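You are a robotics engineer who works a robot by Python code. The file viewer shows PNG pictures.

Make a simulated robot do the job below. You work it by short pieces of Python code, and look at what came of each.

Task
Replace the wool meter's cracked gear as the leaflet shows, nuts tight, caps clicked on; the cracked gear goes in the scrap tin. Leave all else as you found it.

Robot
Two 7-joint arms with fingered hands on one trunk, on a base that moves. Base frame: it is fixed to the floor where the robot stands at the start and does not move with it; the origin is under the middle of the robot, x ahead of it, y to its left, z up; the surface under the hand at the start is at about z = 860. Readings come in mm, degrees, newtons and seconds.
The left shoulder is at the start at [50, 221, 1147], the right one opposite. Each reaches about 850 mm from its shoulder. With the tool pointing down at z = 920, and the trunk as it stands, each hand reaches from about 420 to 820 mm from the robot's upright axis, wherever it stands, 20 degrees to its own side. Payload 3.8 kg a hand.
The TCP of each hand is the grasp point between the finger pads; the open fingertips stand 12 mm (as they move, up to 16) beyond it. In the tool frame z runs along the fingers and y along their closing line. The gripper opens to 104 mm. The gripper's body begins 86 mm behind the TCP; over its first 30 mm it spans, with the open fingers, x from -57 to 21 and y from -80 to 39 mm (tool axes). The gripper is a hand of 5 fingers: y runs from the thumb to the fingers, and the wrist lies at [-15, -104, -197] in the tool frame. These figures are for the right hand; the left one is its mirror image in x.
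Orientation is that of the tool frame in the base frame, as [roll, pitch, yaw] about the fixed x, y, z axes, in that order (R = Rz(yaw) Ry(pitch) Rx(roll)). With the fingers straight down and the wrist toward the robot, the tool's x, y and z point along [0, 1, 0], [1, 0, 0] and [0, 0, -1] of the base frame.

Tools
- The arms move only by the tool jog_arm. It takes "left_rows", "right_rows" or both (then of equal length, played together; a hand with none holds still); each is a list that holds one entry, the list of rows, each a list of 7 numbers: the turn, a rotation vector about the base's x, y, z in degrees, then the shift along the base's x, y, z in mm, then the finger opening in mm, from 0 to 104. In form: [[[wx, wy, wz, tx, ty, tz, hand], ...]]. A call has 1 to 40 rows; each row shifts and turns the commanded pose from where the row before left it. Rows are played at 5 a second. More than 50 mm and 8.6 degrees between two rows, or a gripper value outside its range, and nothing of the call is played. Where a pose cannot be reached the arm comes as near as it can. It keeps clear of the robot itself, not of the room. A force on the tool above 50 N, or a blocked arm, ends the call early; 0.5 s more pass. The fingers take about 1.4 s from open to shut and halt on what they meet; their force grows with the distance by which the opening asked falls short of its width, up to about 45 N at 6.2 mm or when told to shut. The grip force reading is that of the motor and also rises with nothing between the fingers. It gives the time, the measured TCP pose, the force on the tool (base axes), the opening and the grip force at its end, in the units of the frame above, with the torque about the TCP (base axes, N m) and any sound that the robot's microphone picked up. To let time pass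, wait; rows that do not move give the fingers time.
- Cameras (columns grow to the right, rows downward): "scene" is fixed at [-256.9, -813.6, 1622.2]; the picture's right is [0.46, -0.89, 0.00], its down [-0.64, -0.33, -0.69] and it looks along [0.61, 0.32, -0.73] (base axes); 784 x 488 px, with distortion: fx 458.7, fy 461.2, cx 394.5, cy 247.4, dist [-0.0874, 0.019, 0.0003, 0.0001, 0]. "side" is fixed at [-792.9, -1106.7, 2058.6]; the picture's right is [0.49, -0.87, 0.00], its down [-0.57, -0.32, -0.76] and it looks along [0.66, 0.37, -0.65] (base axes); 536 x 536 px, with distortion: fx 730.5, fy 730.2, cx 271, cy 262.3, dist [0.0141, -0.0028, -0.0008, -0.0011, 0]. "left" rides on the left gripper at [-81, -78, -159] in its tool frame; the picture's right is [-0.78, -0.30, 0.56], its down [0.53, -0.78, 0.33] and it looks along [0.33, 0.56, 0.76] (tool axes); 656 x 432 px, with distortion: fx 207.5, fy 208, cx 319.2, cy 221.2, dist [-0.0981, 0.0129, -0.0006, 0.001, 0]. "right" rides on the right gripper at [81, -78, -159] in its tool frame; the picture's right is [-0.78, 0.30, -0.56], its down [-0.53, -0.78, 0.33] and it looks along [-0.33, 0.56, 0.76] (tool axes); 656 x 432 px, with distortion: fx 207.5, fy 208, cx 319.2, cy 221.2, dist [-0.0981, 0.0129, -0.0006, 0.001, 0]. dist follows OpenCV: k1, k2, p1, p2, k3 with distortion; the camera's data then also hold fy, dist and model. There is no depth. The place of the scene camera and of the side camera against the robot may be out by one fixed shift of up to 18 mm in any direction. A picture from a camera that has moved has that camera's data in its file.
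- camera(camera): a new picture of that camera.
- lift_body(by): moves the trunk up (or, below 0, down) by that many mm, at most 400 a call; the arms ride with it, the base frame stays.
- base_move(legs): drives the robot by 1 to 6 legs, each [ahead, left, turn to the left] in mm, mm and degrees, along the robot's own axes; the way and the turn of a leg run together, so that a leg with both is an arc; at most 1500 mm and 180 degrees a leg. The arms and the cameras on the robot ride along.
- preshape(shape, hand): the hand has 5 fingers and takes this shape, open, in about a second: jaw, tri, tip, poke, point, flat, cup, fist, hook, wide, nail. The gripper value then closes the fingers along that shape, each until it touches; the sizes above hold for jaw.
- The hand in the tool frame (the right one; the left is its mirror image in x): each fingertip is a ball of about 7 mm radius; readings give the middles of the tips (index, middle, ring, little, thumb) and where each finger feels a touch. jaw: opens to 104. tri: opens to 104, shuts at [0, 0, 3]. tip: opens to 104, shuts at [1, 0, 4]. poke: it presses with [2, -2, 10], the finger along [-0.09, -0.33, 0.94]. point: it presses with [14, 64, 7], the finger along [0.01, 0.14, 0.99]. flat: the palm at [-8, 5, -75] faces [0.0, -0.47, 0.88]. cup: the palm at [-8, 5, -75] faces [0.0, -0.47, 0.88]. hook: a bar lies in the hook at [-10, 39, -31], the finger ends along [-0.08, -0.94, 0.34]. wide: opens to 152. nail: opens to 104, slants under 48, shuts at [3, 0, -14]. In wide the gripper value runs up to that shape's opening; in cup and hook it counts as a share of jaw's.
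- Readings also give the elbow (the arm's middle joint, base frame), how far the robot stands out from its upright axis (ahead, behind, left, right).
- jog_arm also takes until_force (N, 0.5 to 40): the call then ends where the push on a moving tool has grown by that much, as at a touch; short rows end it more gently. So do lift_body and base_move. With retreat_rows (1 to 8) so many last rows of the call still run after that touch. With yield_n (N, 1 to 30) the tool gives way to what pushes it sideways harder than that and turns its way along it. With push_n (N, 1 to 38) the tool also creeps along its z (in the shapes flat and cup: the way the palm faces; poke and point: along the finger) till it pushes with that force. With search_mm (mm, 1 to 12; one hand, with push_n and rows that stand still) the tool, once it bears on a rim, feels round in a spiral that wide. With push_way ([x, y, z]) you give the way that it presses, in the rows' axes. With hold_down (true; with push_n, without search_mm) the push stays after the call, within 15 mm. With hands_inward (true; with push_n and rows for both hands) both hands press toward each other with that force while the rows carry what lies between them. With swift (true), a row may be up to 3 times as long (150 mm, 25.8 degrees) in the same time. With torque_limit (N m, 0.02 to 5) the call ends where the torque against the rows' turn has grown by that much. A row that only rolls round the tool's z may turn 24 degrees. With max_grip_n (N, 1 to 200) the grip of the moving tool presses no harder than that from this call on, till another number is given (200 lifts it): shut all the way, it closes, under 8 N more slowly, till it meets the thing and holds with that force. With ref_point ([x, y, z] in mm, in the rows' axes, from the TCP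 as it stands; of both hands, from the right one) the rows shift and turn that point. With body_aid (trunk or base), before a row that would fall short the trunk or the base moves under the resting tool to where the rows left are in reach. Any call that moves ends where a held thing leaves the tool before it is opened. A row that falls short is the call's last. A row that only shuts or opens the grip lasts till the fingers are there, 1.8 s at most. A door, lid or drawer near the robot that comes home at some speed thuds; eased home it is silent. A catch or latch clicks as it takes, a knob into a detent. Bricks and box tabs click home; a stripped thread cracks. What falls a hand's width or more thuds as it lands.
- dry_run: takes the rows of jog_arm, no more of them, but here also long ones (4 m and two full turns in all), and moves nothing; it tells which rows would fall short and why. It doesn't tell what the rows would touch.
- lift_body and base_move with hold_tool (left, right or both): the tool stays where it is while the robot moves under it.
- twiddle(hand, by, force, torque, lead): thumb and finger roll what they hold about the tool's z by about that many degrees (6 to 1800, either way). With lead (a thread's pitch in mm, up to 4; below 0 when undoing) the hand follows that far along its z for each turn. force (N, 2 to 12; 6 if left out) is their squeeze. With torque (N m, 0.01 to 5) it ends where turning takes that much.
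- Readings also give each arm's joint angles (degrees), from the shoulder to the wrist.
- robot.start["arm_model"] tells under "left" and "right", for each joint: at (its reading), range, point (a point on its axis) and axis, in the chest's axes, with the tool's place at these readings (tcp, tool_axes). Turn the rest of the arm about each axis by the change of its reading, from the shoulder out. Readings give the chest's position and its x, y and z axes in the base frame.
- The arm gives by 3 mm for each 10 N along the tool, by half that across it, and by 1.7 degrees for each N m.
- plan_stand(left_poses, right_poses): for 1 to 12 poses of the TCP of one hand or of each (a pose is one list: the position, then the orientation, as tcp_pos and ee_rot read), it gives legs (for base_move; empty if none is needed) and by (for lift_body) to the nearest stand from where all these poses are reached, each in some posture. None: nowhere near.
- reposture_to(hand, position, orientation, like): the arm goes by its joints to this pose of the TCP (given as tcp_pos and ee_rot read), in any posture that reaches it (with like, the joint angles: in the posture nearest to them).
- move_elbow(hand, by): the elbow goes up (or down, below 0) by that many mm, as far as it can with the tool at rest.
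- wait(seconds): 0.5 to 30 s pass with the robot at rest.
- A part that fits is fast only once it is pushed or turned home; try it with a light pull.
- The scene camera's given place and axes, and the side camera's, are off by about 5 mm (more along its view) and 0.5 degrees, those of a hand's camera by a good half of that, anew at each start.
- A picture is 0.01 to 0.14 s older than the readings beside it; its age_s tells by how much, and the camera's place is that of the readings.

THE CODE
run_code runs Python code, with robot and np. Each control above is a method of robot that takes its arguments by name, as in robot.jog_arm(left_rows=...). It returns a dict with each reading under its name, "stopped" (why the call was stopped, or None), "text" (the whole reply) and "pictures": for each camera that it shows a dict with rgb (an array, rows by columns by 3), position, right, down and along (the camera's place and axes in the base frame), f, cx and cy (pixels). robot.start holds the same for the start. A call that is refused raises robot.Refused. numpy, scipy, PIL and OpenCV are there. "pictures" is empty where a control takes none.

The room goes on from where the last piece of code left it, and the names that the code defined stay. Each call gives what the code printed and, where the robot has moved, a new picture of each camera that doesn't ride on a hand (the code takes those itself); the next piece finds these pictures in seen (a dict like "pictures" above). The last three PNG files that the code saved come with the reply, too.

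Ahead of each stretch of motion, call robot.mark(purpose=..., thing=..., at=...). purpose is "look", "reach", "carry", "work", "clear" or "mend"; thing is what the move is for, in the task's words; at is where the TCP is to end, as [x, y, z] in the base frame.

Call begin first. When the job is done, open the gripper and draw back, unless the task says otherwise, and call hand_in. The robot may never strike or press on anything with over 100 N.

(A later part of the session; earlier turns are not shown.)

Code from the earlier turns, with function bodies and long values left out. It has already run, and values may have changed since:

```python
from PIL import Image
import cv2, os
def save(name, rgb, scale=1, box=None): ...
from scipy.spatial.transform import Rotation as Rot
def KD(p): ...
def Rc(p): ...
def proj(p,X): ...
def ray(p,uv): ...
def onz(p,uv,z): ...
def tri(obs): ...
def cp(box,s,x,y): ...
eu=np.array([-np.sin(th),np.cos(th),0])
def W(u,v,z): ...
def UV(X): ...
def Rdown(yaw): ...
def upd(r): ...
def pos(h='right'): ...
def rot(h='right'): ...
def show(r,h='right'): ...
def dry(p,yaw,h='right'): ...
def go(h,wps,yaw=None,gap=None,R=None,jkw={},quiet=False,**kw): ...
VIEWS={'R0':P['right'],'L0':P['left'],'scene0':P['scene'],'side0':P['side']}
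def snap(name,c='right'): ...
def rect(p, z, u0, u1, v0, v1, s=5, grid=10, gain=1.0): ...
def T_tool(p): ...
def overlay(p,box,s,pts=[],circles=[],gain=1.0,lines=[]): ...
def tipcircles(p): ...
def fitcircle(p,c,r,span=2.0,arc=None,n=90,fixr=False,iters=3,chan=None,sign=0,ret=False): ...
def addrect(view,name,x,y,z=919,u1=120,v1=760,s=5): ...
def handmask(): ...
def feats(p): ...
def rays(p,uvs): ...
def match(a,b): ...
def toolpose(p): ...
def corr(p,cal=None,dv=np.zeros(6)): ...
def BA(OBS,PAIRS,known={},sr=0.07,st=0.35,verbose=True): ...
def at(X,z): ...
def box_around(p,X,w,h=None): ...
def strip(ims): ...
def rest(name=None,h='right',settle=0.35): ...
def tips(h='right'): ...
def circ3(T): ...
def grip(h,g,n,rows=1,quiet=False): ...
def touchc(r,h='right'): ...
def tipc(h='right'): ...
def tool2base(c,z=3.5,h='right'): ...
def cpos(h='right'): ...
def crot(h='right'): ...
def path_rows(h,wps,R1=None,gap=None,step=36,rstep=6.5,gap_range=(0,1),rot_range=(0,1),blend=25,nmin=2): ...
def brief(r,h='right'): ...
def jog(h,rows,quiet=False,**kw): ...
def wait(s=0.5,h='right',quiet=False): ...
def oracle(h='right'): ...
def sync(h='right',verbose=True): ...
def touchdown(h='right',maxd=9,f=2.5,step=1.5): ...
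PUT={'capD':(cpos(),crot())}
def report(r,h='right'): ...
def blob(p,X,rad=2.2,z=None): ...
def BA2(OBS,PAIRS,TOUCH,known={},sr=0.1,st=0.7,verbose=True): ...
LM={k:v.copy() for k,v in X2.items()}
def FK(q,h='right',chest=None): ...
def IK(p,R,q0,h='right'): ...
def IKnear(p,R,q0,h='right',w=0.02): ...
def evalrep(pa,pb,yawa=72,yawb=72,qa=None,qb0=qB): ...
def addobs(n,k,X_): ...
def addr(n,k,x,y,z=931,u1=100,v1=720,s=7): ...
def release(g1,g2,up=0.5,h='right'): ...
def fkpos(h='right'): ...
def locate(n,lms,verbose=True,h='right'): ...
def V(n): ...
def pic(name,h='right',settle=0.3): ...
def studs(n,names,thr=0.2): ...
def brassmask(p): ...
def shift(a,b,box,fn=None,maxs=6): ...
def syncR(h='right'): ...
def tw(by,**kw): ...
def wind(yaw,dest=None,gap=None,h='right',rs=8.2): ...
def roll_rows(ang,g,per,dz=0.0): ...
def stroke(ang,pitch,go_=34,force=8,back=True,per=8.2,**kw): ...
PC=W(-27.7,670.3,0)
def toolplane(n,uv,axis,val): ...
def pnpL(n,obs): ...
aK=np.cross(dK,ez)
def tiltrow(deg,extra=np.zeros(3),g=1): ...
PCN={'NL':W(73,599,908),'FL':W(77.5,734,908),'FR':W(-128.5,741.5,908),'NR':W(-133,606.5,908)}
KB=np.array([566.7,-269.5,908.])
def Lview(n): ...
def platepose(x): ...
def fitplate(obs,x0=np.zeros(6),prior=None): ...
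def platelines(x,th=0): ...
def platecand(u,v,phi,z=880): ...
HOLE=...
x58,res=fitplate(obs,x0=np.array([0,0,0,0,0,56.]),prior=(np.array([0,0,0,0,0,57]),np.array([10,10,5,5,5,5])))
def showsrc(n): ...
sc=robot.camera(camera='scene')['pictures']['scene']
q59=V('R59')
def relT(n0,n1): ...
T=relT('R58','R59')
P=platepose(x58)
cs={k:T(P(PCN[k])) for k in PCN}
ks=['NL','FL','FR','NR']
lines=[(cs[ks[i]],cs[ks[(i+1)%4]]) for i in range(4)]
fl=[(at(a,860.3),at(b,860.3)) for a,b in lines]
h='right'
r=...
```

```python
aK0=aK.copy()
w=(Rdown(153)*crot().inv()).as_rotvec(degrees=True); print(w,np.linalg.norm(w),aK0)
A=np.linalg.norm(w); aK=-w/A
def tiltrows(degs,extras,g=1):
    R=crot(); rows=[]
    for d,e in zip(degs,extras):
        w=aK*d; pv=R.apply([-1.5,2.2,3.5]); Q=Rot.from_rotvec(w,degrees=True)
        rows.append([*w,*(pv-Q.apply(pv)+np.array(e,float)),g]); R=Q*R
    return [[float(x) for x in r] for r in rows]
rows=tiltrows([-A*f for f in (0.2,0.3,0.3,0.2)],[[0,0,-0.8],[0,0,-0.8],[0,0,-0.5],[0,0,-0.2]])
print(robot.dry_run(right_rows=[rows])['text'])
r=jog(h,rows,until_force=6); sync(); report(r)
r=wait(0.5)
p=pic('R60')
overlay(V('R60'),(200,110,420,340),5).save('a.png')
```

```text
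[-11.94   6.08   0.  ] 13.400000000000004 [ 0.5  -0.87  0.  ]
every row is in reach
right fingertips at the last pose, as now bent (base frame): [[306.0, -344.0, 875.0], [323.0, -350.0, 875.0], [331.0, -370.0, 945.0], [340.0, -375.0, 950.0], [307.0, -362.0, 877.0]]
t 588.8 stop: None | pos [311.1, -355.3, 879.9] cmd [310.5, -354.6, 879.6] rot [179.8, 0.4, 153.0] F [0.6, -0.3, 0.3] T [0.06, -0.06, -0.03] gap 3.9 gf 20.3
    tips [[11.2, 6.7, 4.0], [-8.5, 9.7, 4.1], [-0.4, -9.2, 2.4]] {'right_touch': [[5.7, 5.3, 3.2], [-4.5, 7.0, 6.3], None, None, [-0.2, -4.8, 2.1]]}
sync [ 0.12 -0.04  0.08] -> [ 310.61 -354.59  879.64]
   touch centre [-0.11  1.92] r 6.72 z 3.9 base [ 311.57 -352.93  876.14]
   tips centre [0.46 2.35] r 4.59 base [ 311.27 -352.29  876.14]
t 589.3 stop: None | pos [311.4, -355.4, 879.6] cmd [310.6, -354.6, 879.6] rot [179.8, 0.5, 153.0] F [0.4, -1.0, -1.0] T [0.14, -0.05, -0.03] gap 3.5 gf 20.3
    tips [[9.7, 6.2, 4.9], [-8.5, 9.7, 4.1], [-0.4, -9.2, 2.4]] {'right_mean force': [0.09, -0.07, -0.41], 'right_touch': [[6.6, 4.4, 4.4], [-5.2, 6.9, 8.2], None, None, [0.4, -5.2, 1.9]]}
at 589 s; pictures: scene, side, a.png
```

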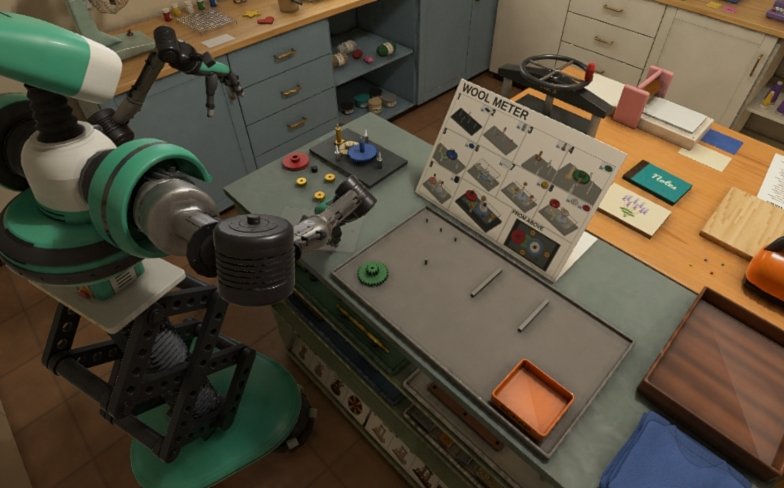

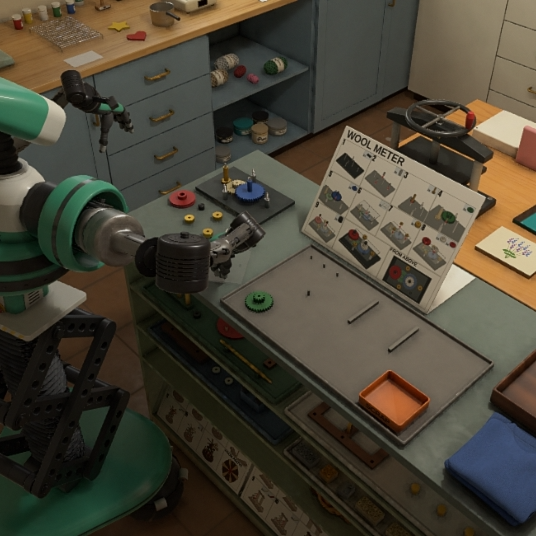

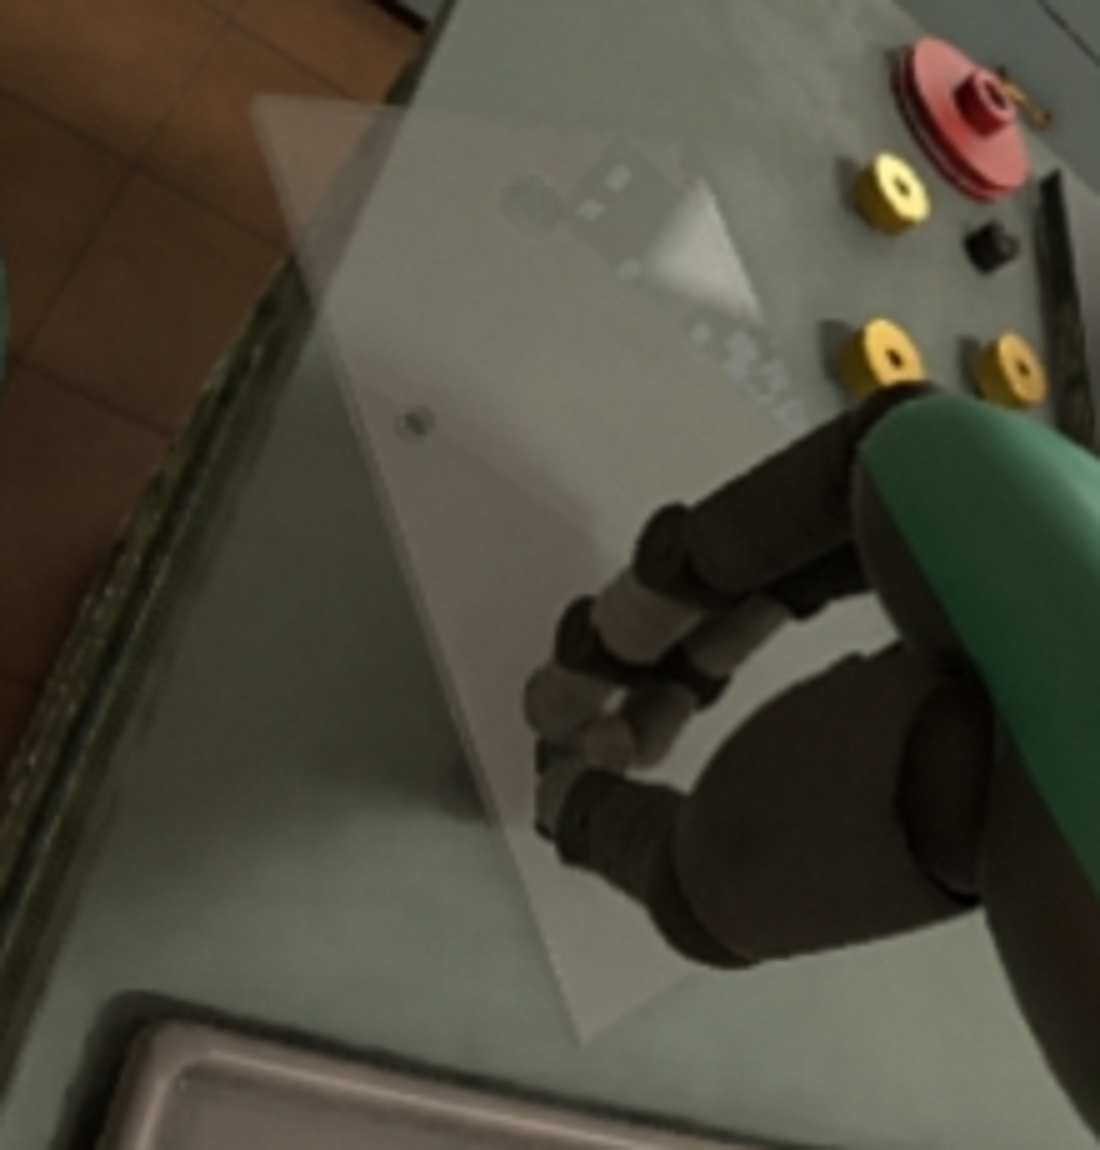

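```python
PUT['plate']=(cpos().copy(),crot())
p=pic('L60','left',0)
q=Lview('L60')
c=np.array([630,-230,890.])
overlay(q,box_around(q,c,90,100),10,gain=1.3).save('a.png')
sc=seen['scene']
overlay(sc,(320,115,400,180),12,gain=1.4).save('b.png')
print([k for k in VIEWS])
```

```text
['R0', 'L0', 'scene0', 'side0', 'R1', 'R2', 'R2b', 'L2', 'R3', 'R4', 'L4', 'R5', 'R6', 'R6b', 'R6c', 'L6', 'L7', 'R7', 'R8', 'R9', 'L9', 'R10', 'L10', 'R11', 'L11', 'R12', 'L12', 'R13', 'R14', 'R15', 'R16', 'R17', 'R18', 'L18', 'R19', 'R20', 'R21', 'L21', 'R22', 'R23', 'L23', 'R24', 'L24', 'R25', 'L25', 'R26', 'L26', 'R27', 'R28', 'L28', 'R29', 'R30', 'L30', 'R31', 'L31', 'R32', 'L32', 'R33', 'L33', 'R34', 'L34', 'R35', 'R36', 'L36', 'R37', 'L37', 'R38', 'L38', 'R39', 'L39', 'R40', 'L40', 'R41', 'R42', 'R43', 'R44', 'L44', 'R45', 'R46', 'L46', 'R47', 'L47', 'S47', 'D47', 'R48', 'L48', 'R49', 'L49', 'R50', 'L50', 'R51', 'L51', 'R52', 'L52', 'R53', 'L53', 'R54', 'L54', 'L55_0', 'R55_0', 'L55_1', 'R55_1', 'L56', 'R56', 'L57', 'R57', 'R58', 'L58', 'R59', 'R60', 'L60']
at 589 s; pictures: a.png, b.png
```

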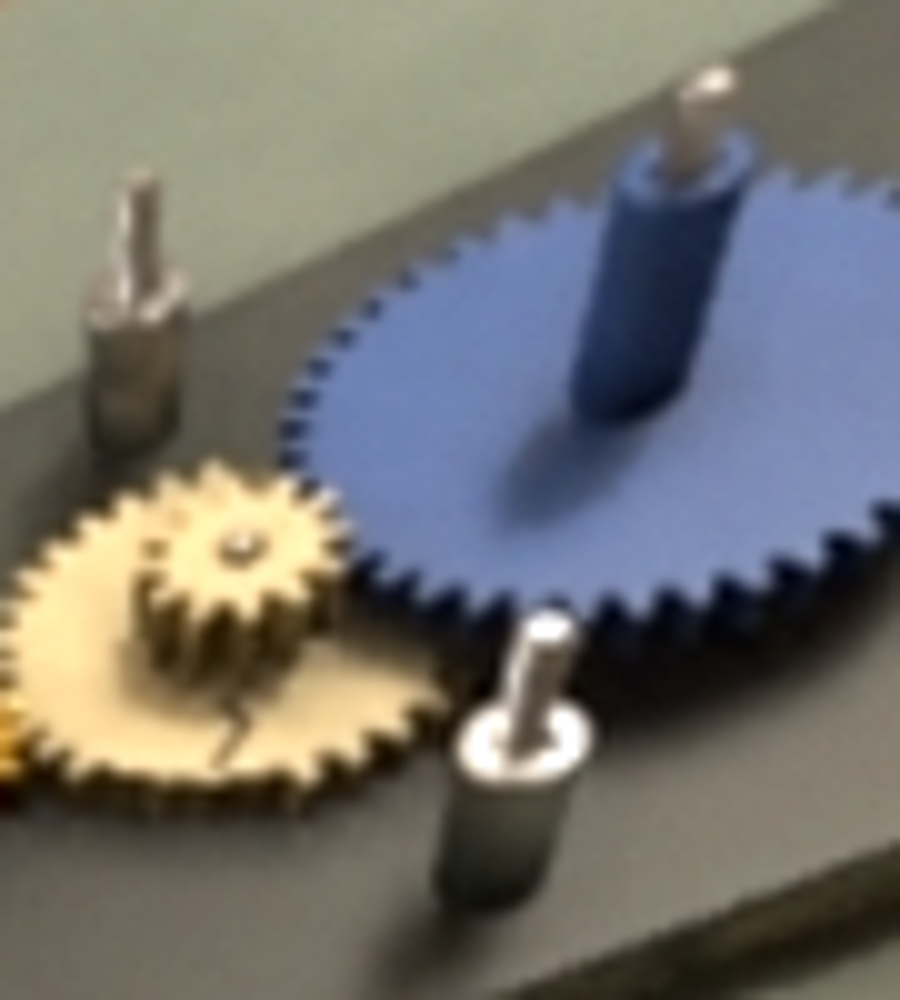

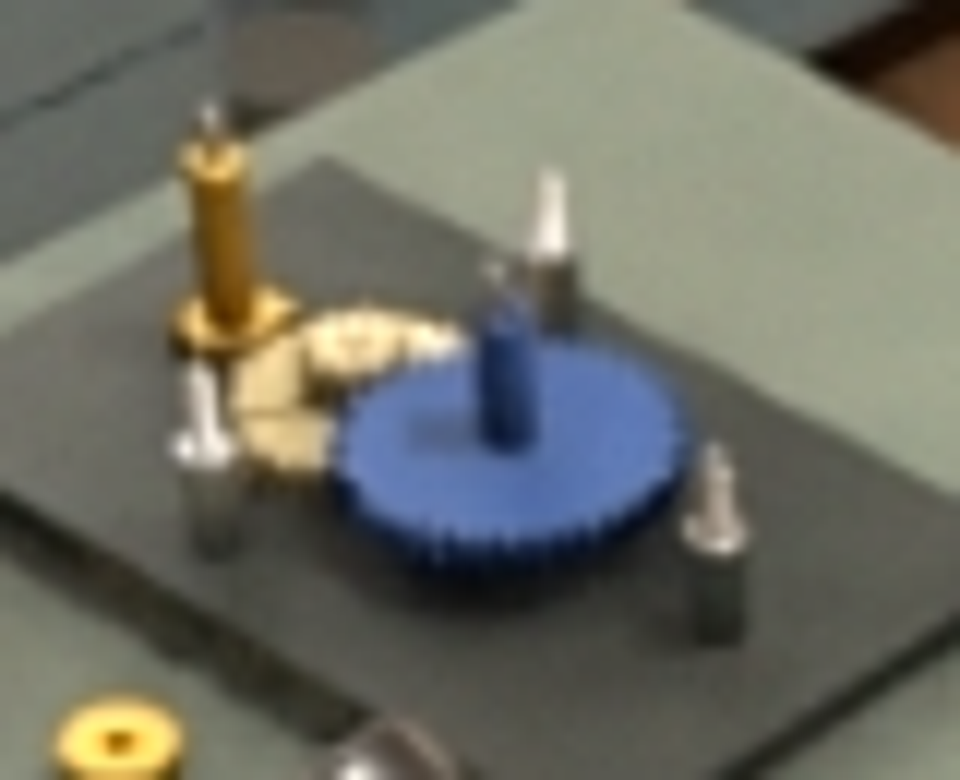

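```python
# leaflet plane rectification from all stored views
A0=W(-247,679,868); A1=W(-247,828,1129); e1=-eu; e2=(A0-A1)/np.linalg.norm(A0-A1)
best=[]
for n in VIEWS:
    if not n.startswith('R'): continue
    try: q=V(n)
    except Exception as e: continue
    X0=A1+e1*50+e2*170
    Y=(X0-q['position'])@Rc(q).T
    if Y[2]<50: continue
    uv=proj(q,[X0,X0+e1*10,X0+e2*10]); 
    if abs(Y[0]/Y[2])>1.8 or abs(Y[1]/Y[2])>1.3: continue
    if 0<uv[0,0]<656 and 0<uv[0,1]<432: best.append((abs(np.linalg.det(uv[1:]-uv[0]))**.5,n,uv[0].round()))
best.sort(reverse=True); print(best[:12])
def leaf(q,x0,x1,y0,y1,s=4):
    xs=np.arange(x0,x1,1/s); ys=np.arange(y0,y1,1/s); Xg,Yg=np.meshgrid(xs,ys)
    X=A1+Xg[...,None]*e1+Yg[...,None]*e2
    uv=proj(q,X.reshape(-1,3)).reshape(Xg.shape+(2,)).astype(np.float32)
    return Image.fromarray(np.clip(cv2.remap(np.asarray(q['rgb']).astype(np.uint8),uv[...,0],uv[...,1],cv2.INTER_CUBIC)*1.3,0,255).astype(np.uint8))
ims=[leaf(V(b[1]),-10,130,20,300,3) for b in best[:3]]
strip(ims).save('a.png') 
leaf(VIEWS['scene0'],-20,220,20,300,4).save('b.png')
```

```text
[(np.float64(9.905630817605186), 'R55_1', array([501., 406.])), (np.float64(9.904988737755797), 'R56', array([502., 406.])), (np.float64(9.73963392029557), 'R53', array([498., 415.])), (np.float64(9.71958658904735), 'R52', array([498., 410.])), (np.float64(9.699580601469043), 'R57', array([497., 401.])), (np.float64(9.678999608053338), 'R55_0', array([495., 410.])), (np.float64(9.423903260203327), 'R54', array([490., 413.])), (np.float64(8.716091353471917), 'R60', array([554., 363.])), (np.float64(8.692638074694742), 'R58', array([461., 402.])), (np.float64(8.28700317792806), 'R51', array([455., 404.])), (np.float64(7.645778779445723), 'R59', array([533., 346.])), (np.float64(7.177512891713634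), 'R13', array([467., 148.]))]
at 589 s; pictures: a.png, b.png
```

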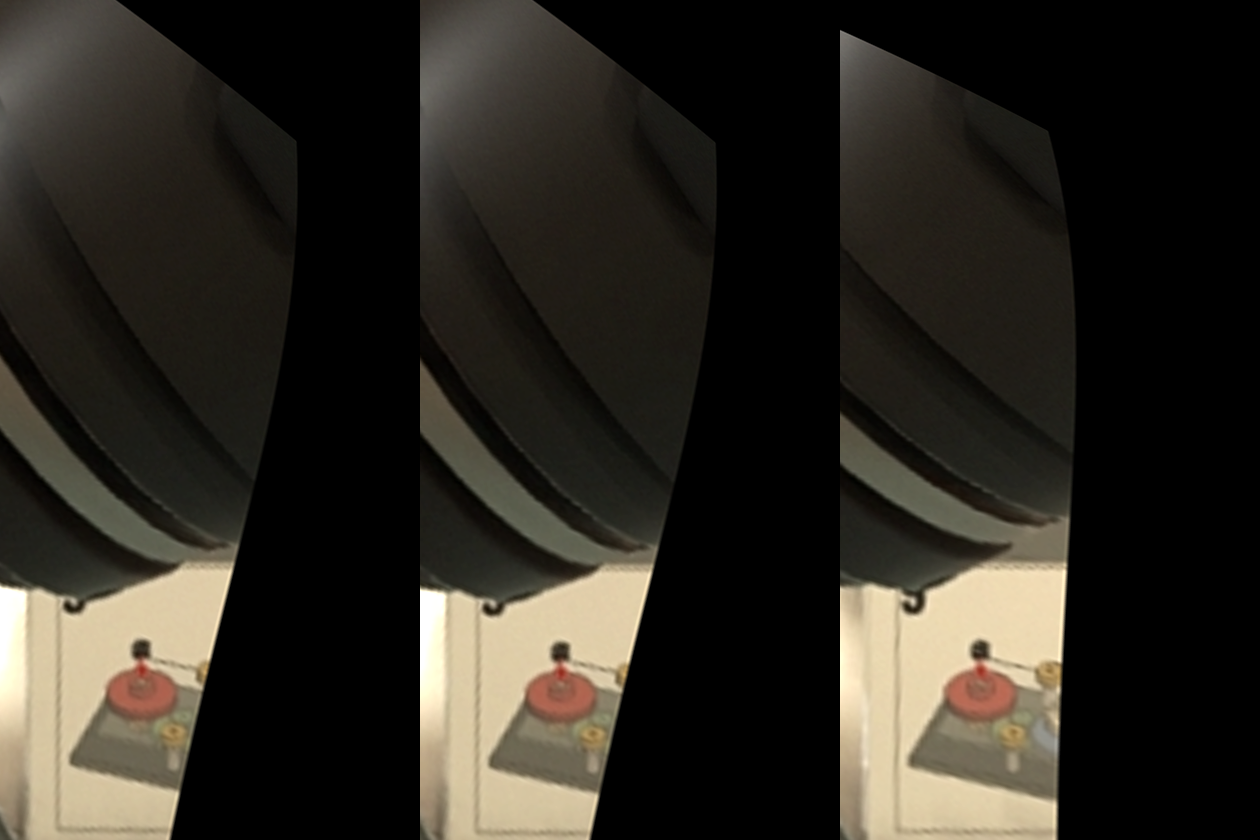

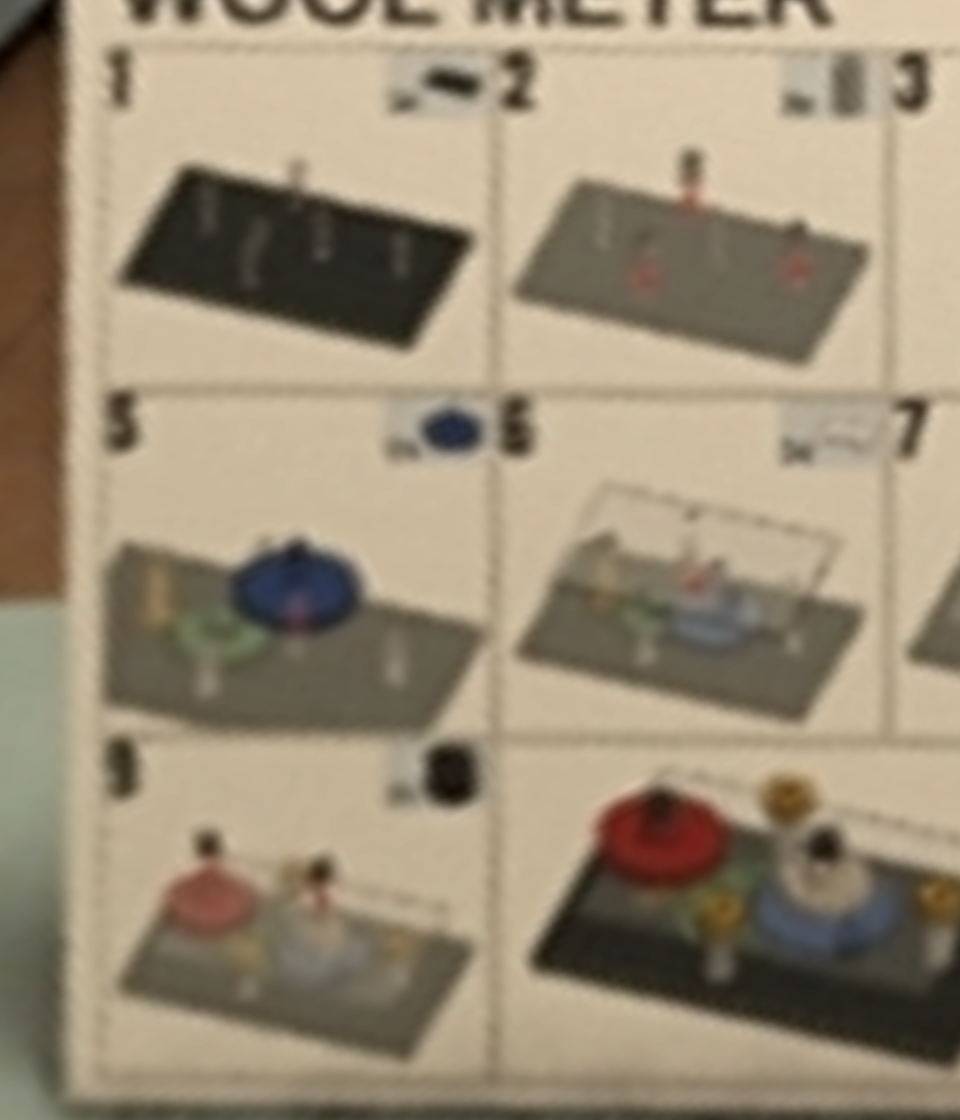

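```python
robot.mark(purpose='clear',thing='clear plate',at=[311,-355,905])
r=release(8,22,up=0.5)
brief(r)
pic('R61',settle=0.0)
robot.mark(purpose='reach',thing='blue gear',at=[624,-251.5,925])
p0=cpos()
rows=path_rows(h,[p0+[0,0,60],[560,-272,985],[624.1,-253,966]],Rdown(72),gap=30,rot_range=(0.1,0.95),blend=[40,60])
print(len(rows)); print(robot.dry_run(right_rows=[rows])['text'])
```

```text
t 590.8 stop: None | pos [311.2, -355.4, 879.7] cmd [310.6, -354.6, 880.1] rot [-179.8, 0.6, 153.0] F [1.4, -0.7, -0.3] T [0.03, 0.01, 0.0] gap 21.9 gf 0.1
    tips [[8.0, 18.1, 3.4], [-9.2, 18.7, 5.0], [0.0, -19.4, 3.9]] {}
22
every row is in reach
right fingertips at the last pose, as now bent (base frame): [[643.0, -251.0, 962.0], [639.0, -268.0, 962.0], [608.0, -274.0, 1023.0], [605.0, -285.0, 1029.0], [605.0, -247.0, 963.0]]
at 591 s; pictures: scene, side
```

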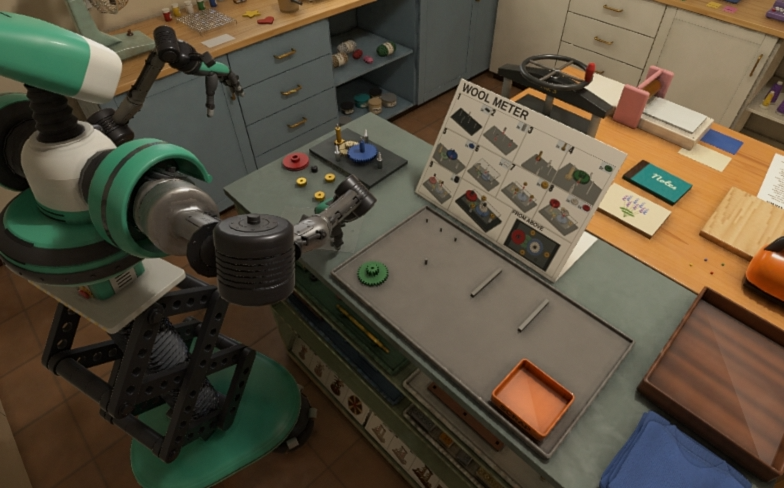

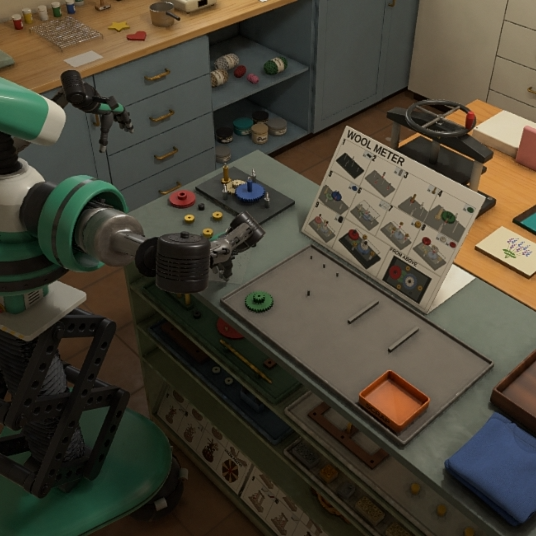

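```python
tg=np.array([624.1,-251.5,966])-Rdown(72).apply([-0.3,1.9,0])
rows=path_rows(h,[p0+[0,0,60],[560,-272,985],tg],Rdown(72),gap=30,rot_range=(0.1,0.95),blend=[40,60])
r=jog(h,rows)
p=pic('R62'); pic('L62','left',0)
q=V('R62')
c=np.array([630,-230,890.])
pts=[[650.4,-158.3,942],[624.1,-251.5,941.6],[638.1,-201.85,900.5],[582.3,-195.85,924.6],[688,-225.8,924.6],[605.4,-316.9,924.6]]
overlay(q,box_around(q,c,200,200),5,pts=pts,gain=1.2).save('a.png')
save('b.png',q['rgb'],2)
print(LM)
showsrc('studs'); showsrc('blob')
```

```text
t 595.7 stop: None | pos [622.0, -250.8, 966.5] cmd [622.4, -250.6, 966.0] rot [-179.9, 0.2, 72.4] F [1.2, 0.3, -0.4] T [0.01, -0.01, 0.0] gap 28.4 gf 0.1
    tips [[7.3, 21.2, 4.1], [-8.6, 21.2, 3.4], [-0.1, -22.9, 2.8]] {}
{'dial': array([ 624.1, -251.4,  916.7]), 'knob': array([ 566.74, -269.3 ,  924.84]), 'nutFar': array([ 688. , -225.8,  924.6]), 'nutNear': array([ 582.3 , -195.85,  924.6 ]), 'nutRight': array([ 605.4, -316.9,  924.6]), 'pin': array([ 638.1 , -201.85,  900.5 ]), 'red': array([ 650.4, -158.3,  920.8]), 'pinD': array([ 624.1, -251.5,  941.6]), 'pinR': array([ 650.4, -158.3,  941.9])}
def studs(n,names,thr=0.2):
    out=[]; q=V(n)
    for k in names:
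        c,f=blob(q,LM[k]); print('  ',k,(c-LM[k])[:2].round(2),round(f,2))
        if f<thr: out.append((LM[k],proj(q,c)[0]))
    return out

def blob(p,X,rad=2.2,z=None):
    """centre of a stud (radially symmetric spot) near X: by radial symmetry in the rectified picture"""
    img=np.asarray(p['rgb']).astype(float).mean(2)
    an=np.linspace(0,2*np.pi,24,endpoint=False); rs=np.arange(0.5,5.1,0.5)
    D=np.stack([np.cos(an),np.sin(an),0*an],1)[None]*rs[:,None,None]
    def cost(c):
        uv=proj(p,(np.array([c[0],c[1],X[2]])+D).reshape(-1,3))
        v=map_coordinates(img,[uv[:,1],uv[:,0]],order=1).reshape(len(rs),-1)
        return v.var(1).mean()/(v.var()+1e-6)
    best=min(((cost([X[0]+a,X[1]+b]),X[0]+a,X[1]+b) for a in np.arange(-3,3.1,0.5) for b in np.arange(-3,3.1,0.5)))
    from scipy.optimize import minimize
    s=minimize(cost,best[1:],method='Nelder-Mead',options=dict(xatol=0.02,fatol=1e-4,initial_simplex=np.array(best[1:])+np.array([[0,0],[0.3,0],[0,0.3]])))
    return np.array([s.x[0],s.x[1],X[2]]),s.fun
at 596 s; pictures: scene, side, a.png, b.png
```

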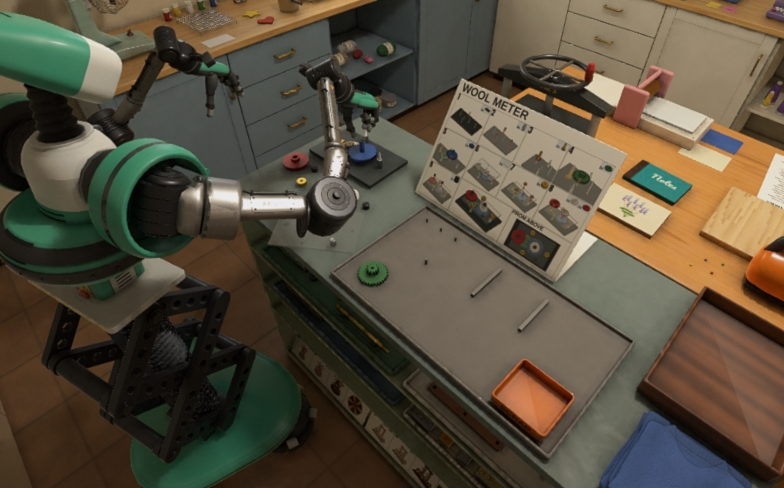

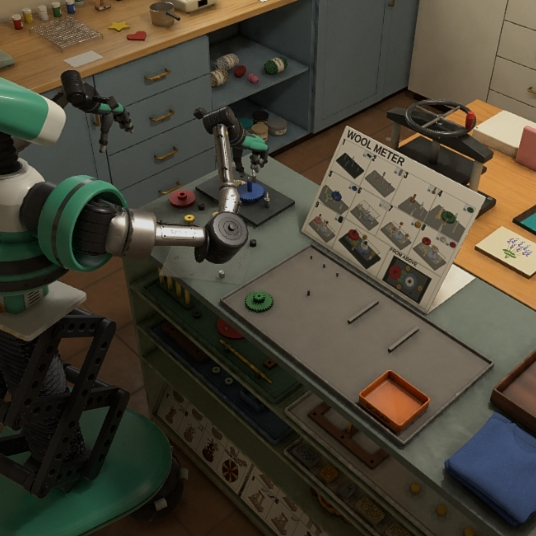

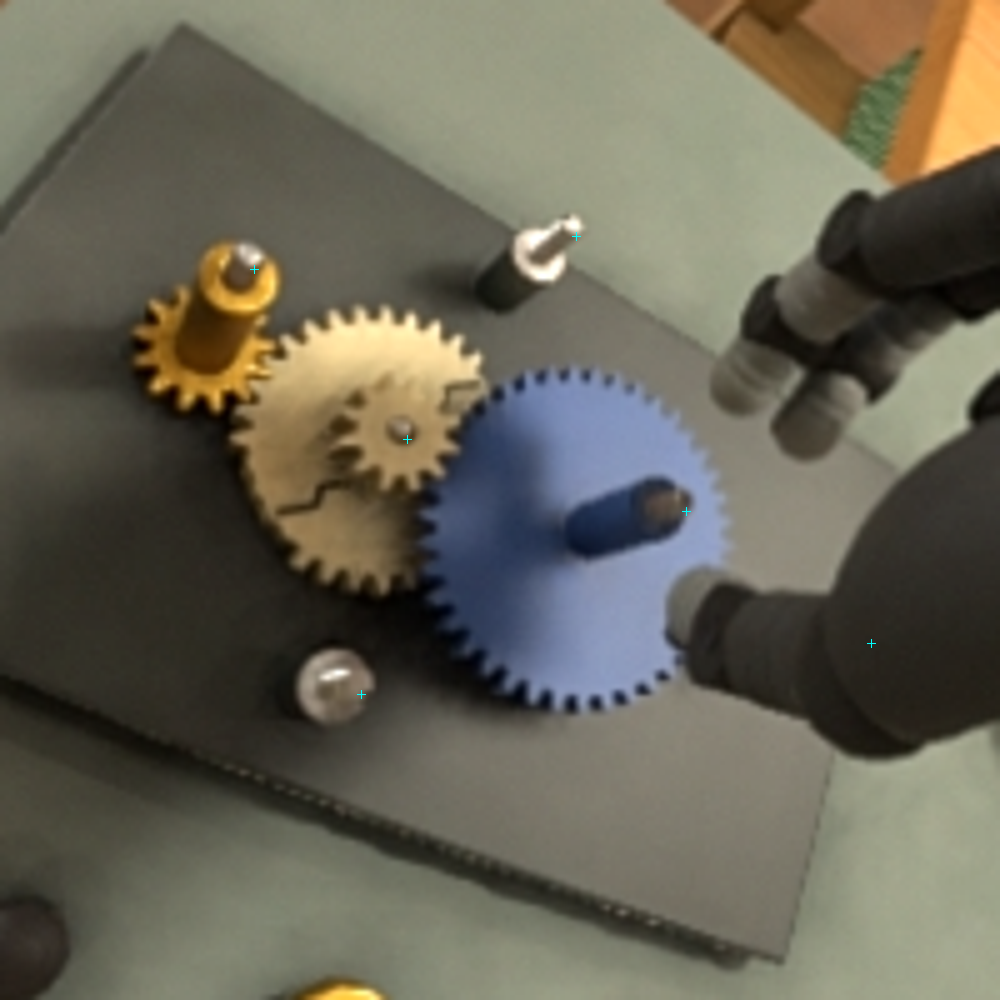

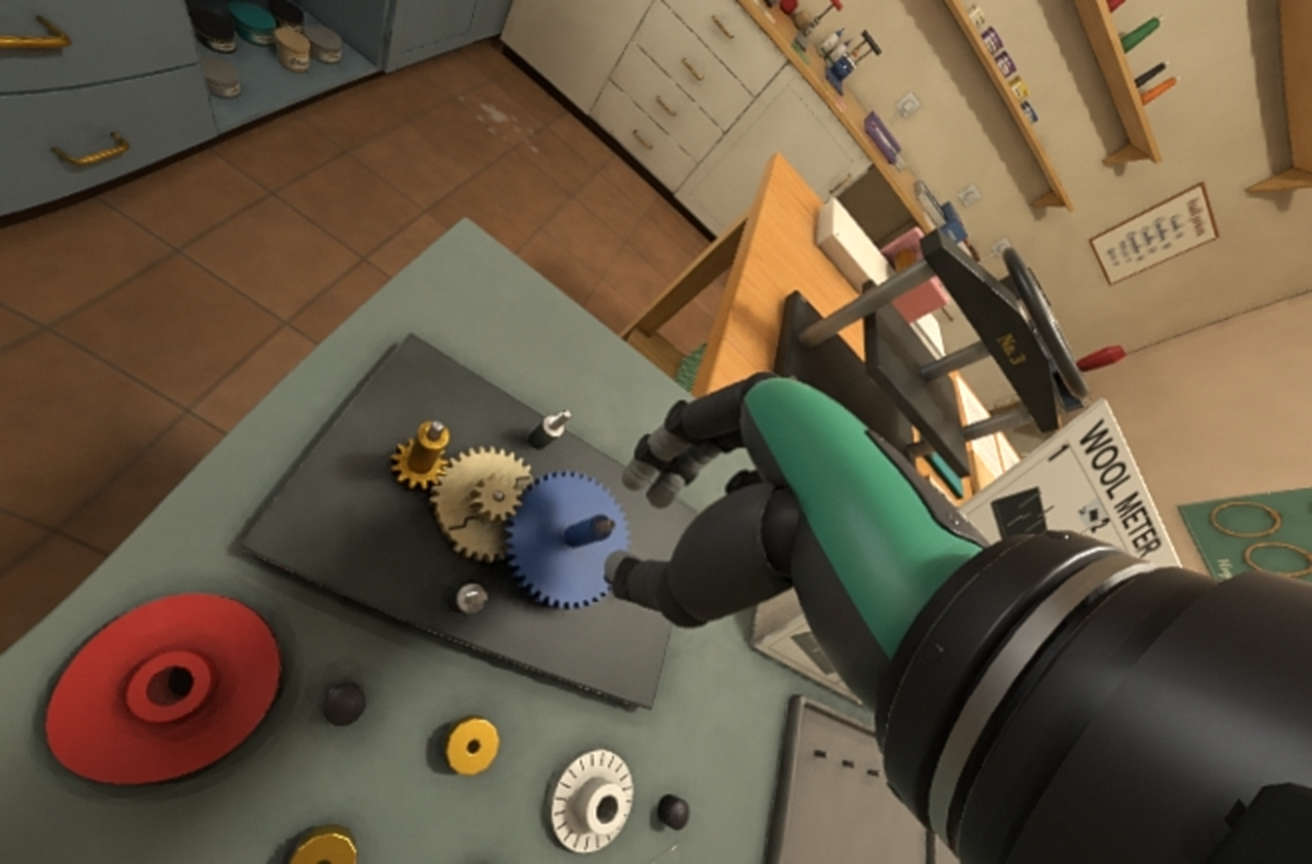

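```python
p=pic('R62b'); q=V('R62b')
print(toolpose(p)[1],toolpose(VIEWS['R62'])[1],p['fk'],p['tcp'])
print(shift(VIEWS['R62'],VIEWS['R62b'],(190,200,300,300)))
box=box_around(q,c,140,140); print(box)
overlay(q,box,8,pts=pts,gain=1.2).save('a.png')
ql=Lview('L62')
overlay(ql,box_around(ql,[630,-220,910],110,130),8,pts=pts,gain=1.2).save('b.png')
```

```text
[ 622.55 -249.41  966.23] [ 622.55 -249.41  966.23] [ 621.87 -252.06  966.48] [ 622.  -250.8  966.5]
(array([ 0., -0.]), np.float64(0.023617182659596052))
(199, 192, 339, 332)
at 596 s; pictures: a.png, b.png
```

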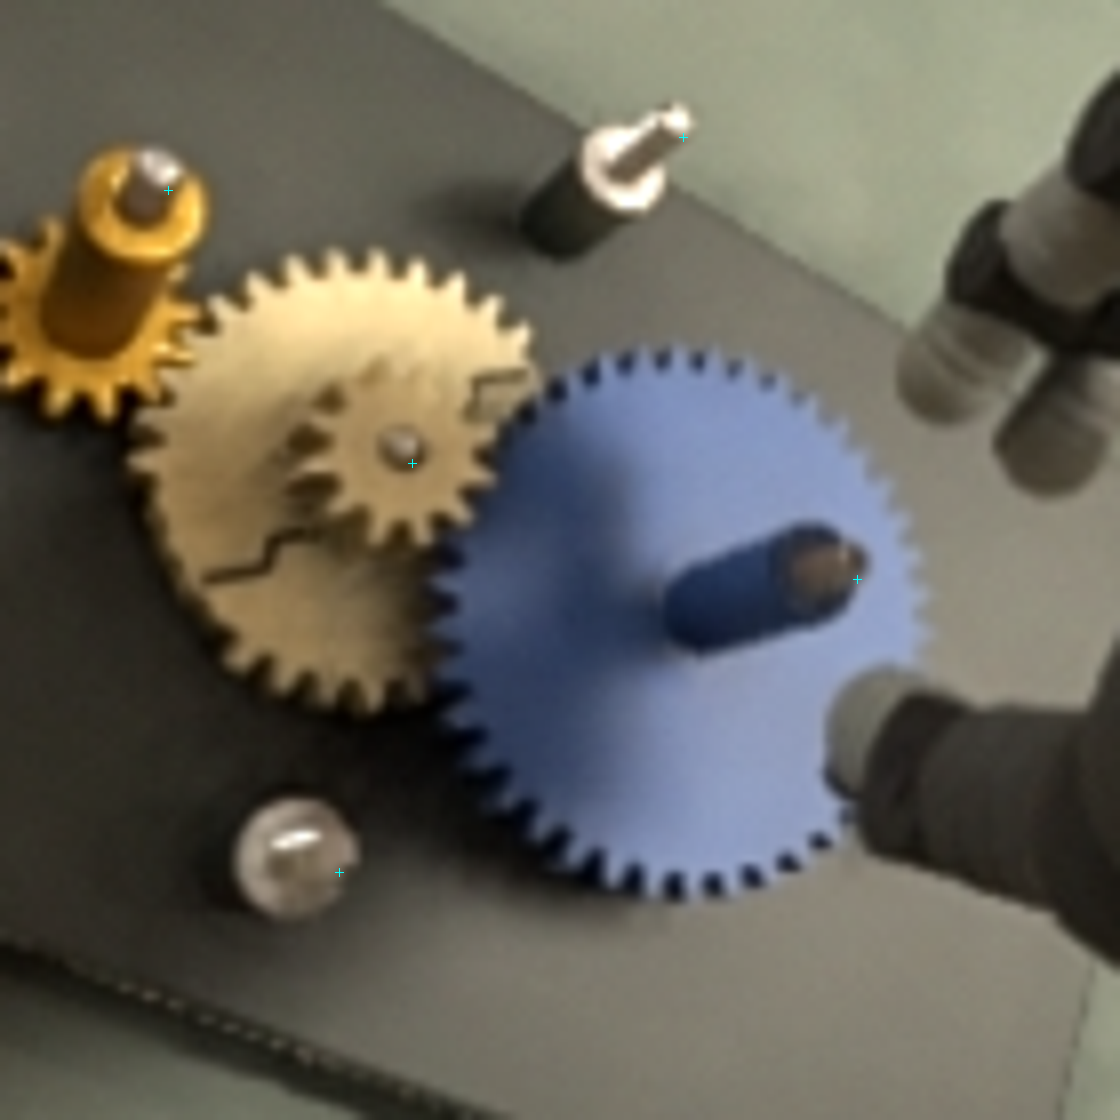

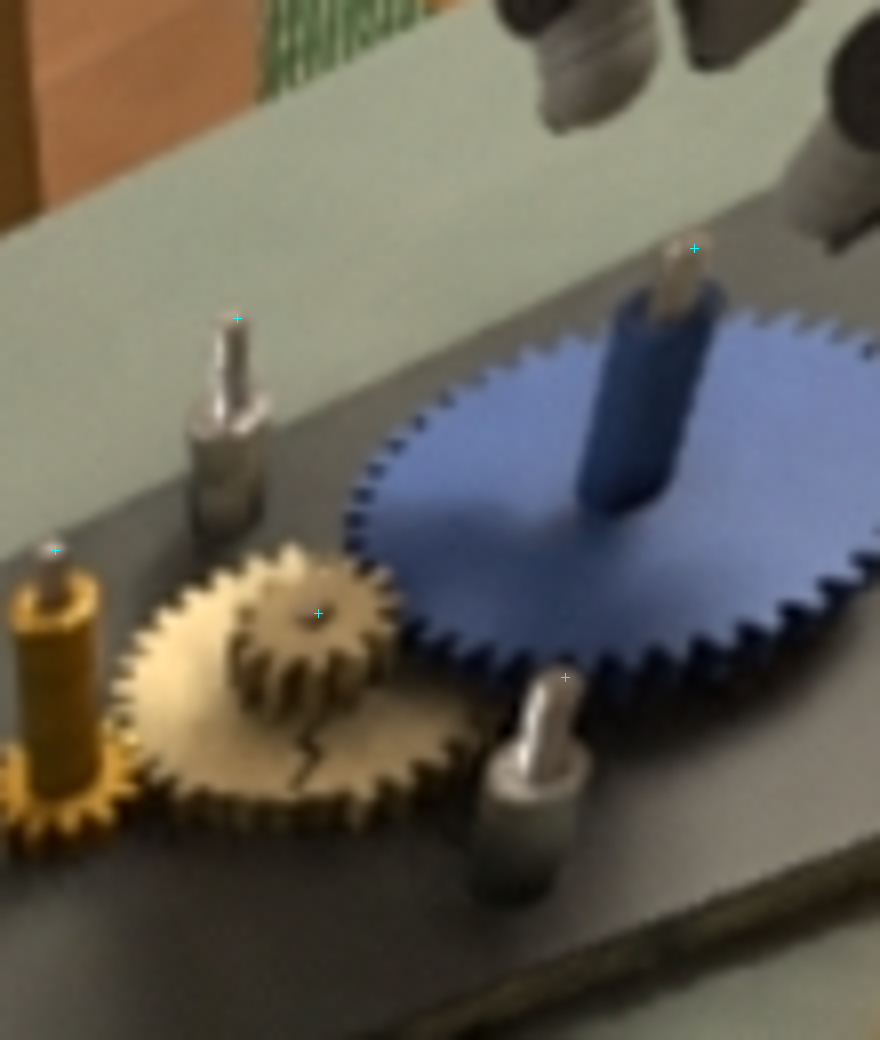

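```python
def px(box,s,xy): return np.array([(xy[0]+0.5)/s-0.5+box[0],(xy[1]+0.5)/s-0.5+box[1]])
bl=box_around(ql,[630,-220,910],110,130)
oR={'pinR':(157,168),'pin':(402,445),'nutFar':(676,118),'pinD':(847,562),'nutNear':(305,853)}
oL={'pinR':(52,549),'pin':(315,613),'nutFar':(233,318),'pinD':(688,243),'nutNear':(556,675)}
tt=locate('R62b',[(LM[k],px(box,8,oR[k])) for k in['pinR','pin','nutFar','pinD']])
q=V('R62b')
for k in oR:
    X,res=tri([(q,px(box,8,oR[k])),(ql,px(bl,8,oL[k]))]); print(k,X.round(1),(X-LM[k]).round(1),res, 'onz',(onz(q,px(box,8,oR[k]),LM[k][2])-LM[k]).round(1))
cc=fitcircle(q,[582.3,-194.5,902.5],6.0); print('near spacer',cc)
cc=fitcircle(q,[650.4,-158.3,931],6.0); print('brass sleeve',cc)
# blue gear disc height: compare both views
for z in (890,894,898):
    pass
circ=[([624.1,-251.5,z],41) for z in (892,896,900)]
overlay(ql,box_around(ql,[624,-251,895],110,90),9,circles=circ+[([624.1,-251.5,896],6)],gain=1.2).save('b.png')
overlay(q,box,8,circles=[([624.1,-251.5,896],41),([624.1,-251.5,896],6),([638.1,-201.85,882],33),([638.1,-201.85,900],14),([650.4,-158.3,882],15)],gain=1.2).save('a.png')
```

```text
R62b true tcp [ 620.54 -251.27  966.03] cmd [ 622.39 -250.63  966.  ] err [-1.85 -0.64  0.03] res [[-0.1, 0.1], [0.1, 0.1], [-0.1, 0.4], [0.1, -0.1]]
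pinR [ 650.6 -158.2  942.2] [0.2 0.1 0.3] [[-0.1, -0.3], [0.2, 0.0]] onz [ 0.1 -0.   0. ]
pin [ 638.3 -201.5  900.8] [0.2 0.3 0.3] [[-0.1, -0.2], [0.2, -0.0]] onz [0.1 0.1 0. ]
nutFar [ 688.9 -226.   924.2] [ 0.9 -0.2 -0.4] [[-0.1, -0.1], [0.1, -0.0]] onz [ 0.5 -0.1  0. ]
pinD [ 623.4 -249.6  944.2] [-0.7  1.9  2.6] [[-0.3, -0.3], [0.4, -0.2]] onz [-0.2  0.1  0. ]
nutNear [ 581.6 -192.7  928. ] [-0.7  3.1  3.4] [[0.0, 0.1], [-0.1, 0.0]] onz [-0.5  2.4  0. ]
near spacer (array([ 582.52, -195.28,  902.5 ]), np.float64(5.277089644157299), 0.5555555555555556)
brass sleeve (array([ 650.26, -158.5 ,  931.  ]), np.float64(6.926215931821461), 0.9666666666666667)
at 596 s; pictures: b.png, a.png
```

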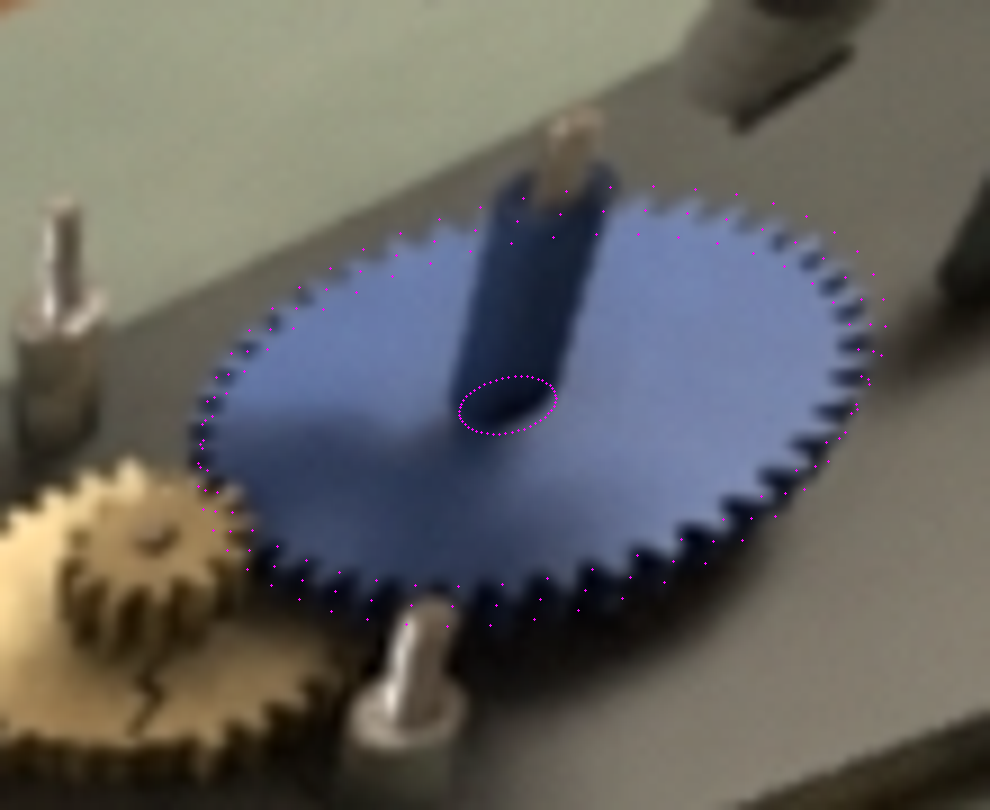

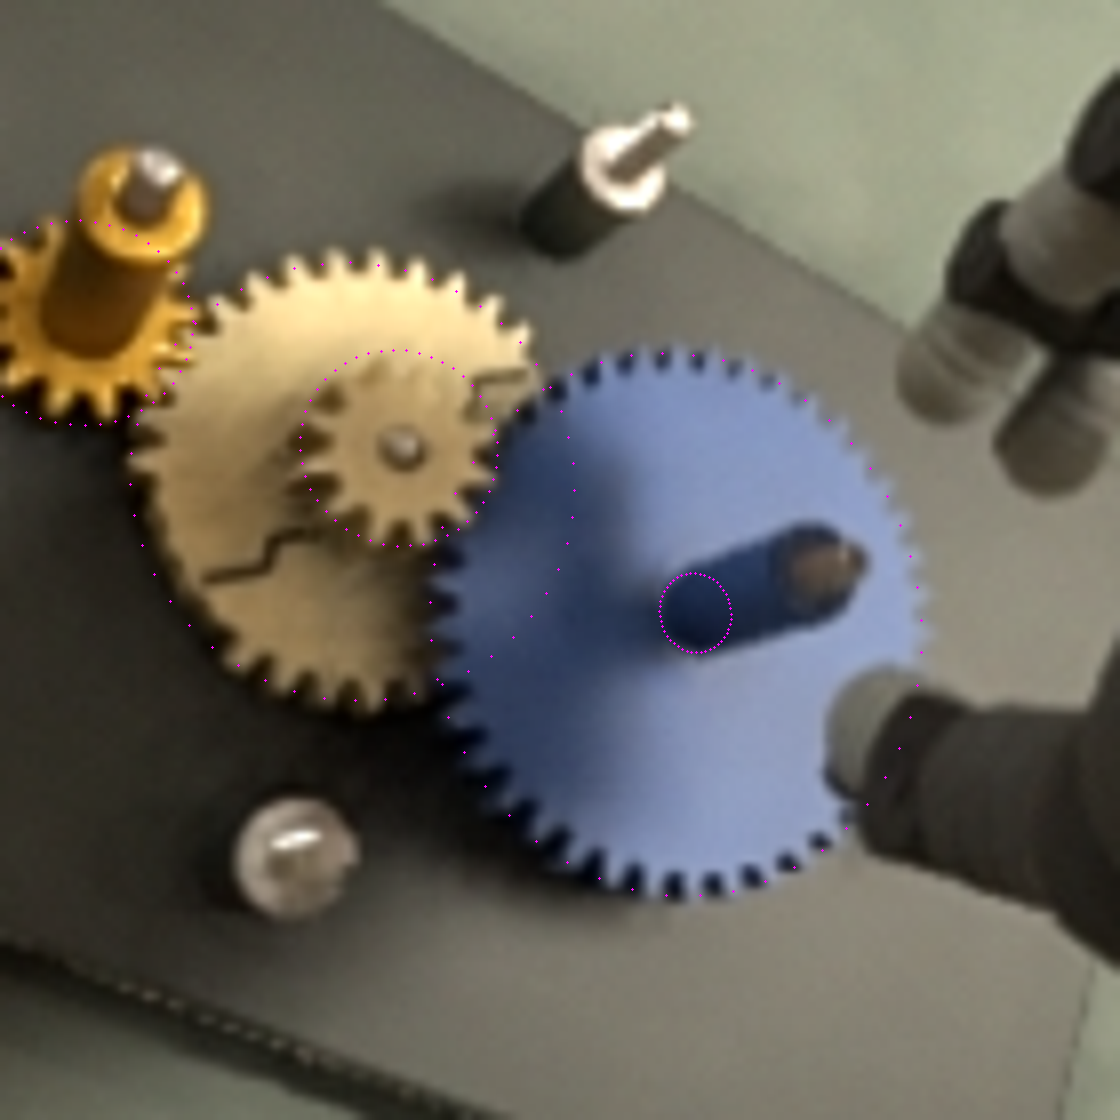

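```python
robot.mark(purpose='reach',thing='blue gear',at=[624.1,-250.1,918])
r=go(h,[[624.1,-250.1,950],[624.1,-250.1,918]],gap=22,step=16,blend=8)
r=grip(h,1,14); report(r)
pic('R63'); pic('L63','left',0)
q=V('R63'); overlay(q,box_around(q,[624,-240,900],160,160),6,pts=pts,gain=1.3).save('a.png')
ql=Lview('L63'); overlay(ql,box_around(ql,[630,-220,910],110,130),8,pts=pts,gain=1.2).save('b.png')
```

```text
t 597.2 stop: None | pos [624.3, -251.2, 916.7] cmd [624.1, -250.1, 918.0] rot [-179.9, 0.2, 71.9] F [0.3, -0.5, -0.5] T [0.01, 0.05, 0.02] gap 22.0 gf 0.1
    tips [[8.7, 18.8, 4.0], [-9.1, 17.3, 3.2], [0.2, -17.1, 2.3]] {}
t 598.3 stop: None | pos [624.1, -250.9, 916.5] cmd [624.1, -250.1, 918.0] rot [-179.8, 0.2, 71.9] F [-1.1, 0.0, 0.2] T [-0.02, 0.02, -0.01] gap 6.5 gf 14.1
    tips [[8.1, 10.4, 4.5], [-8.4, 9.9, 4.0], [-0.3, -10.2, 3.8]] {'right_mean force': [0.1, 0.03, 0.32], 'right_touch': [[5.9, 6.2, 4.3], [-4.2, 6.8, 4.2], None, None, [-0.1, -4.9, 3.6]]}
   touch centre [0.58 1.91] r 6.84 z 4.0 base [ 626.09 -250.14  914.5 ]
   tips centre [0.11 1.65] r 4.85 base [ 625.7  -250.51  914.5 ]
at 598 s; pictures: scene, side, a.png, b.png
```

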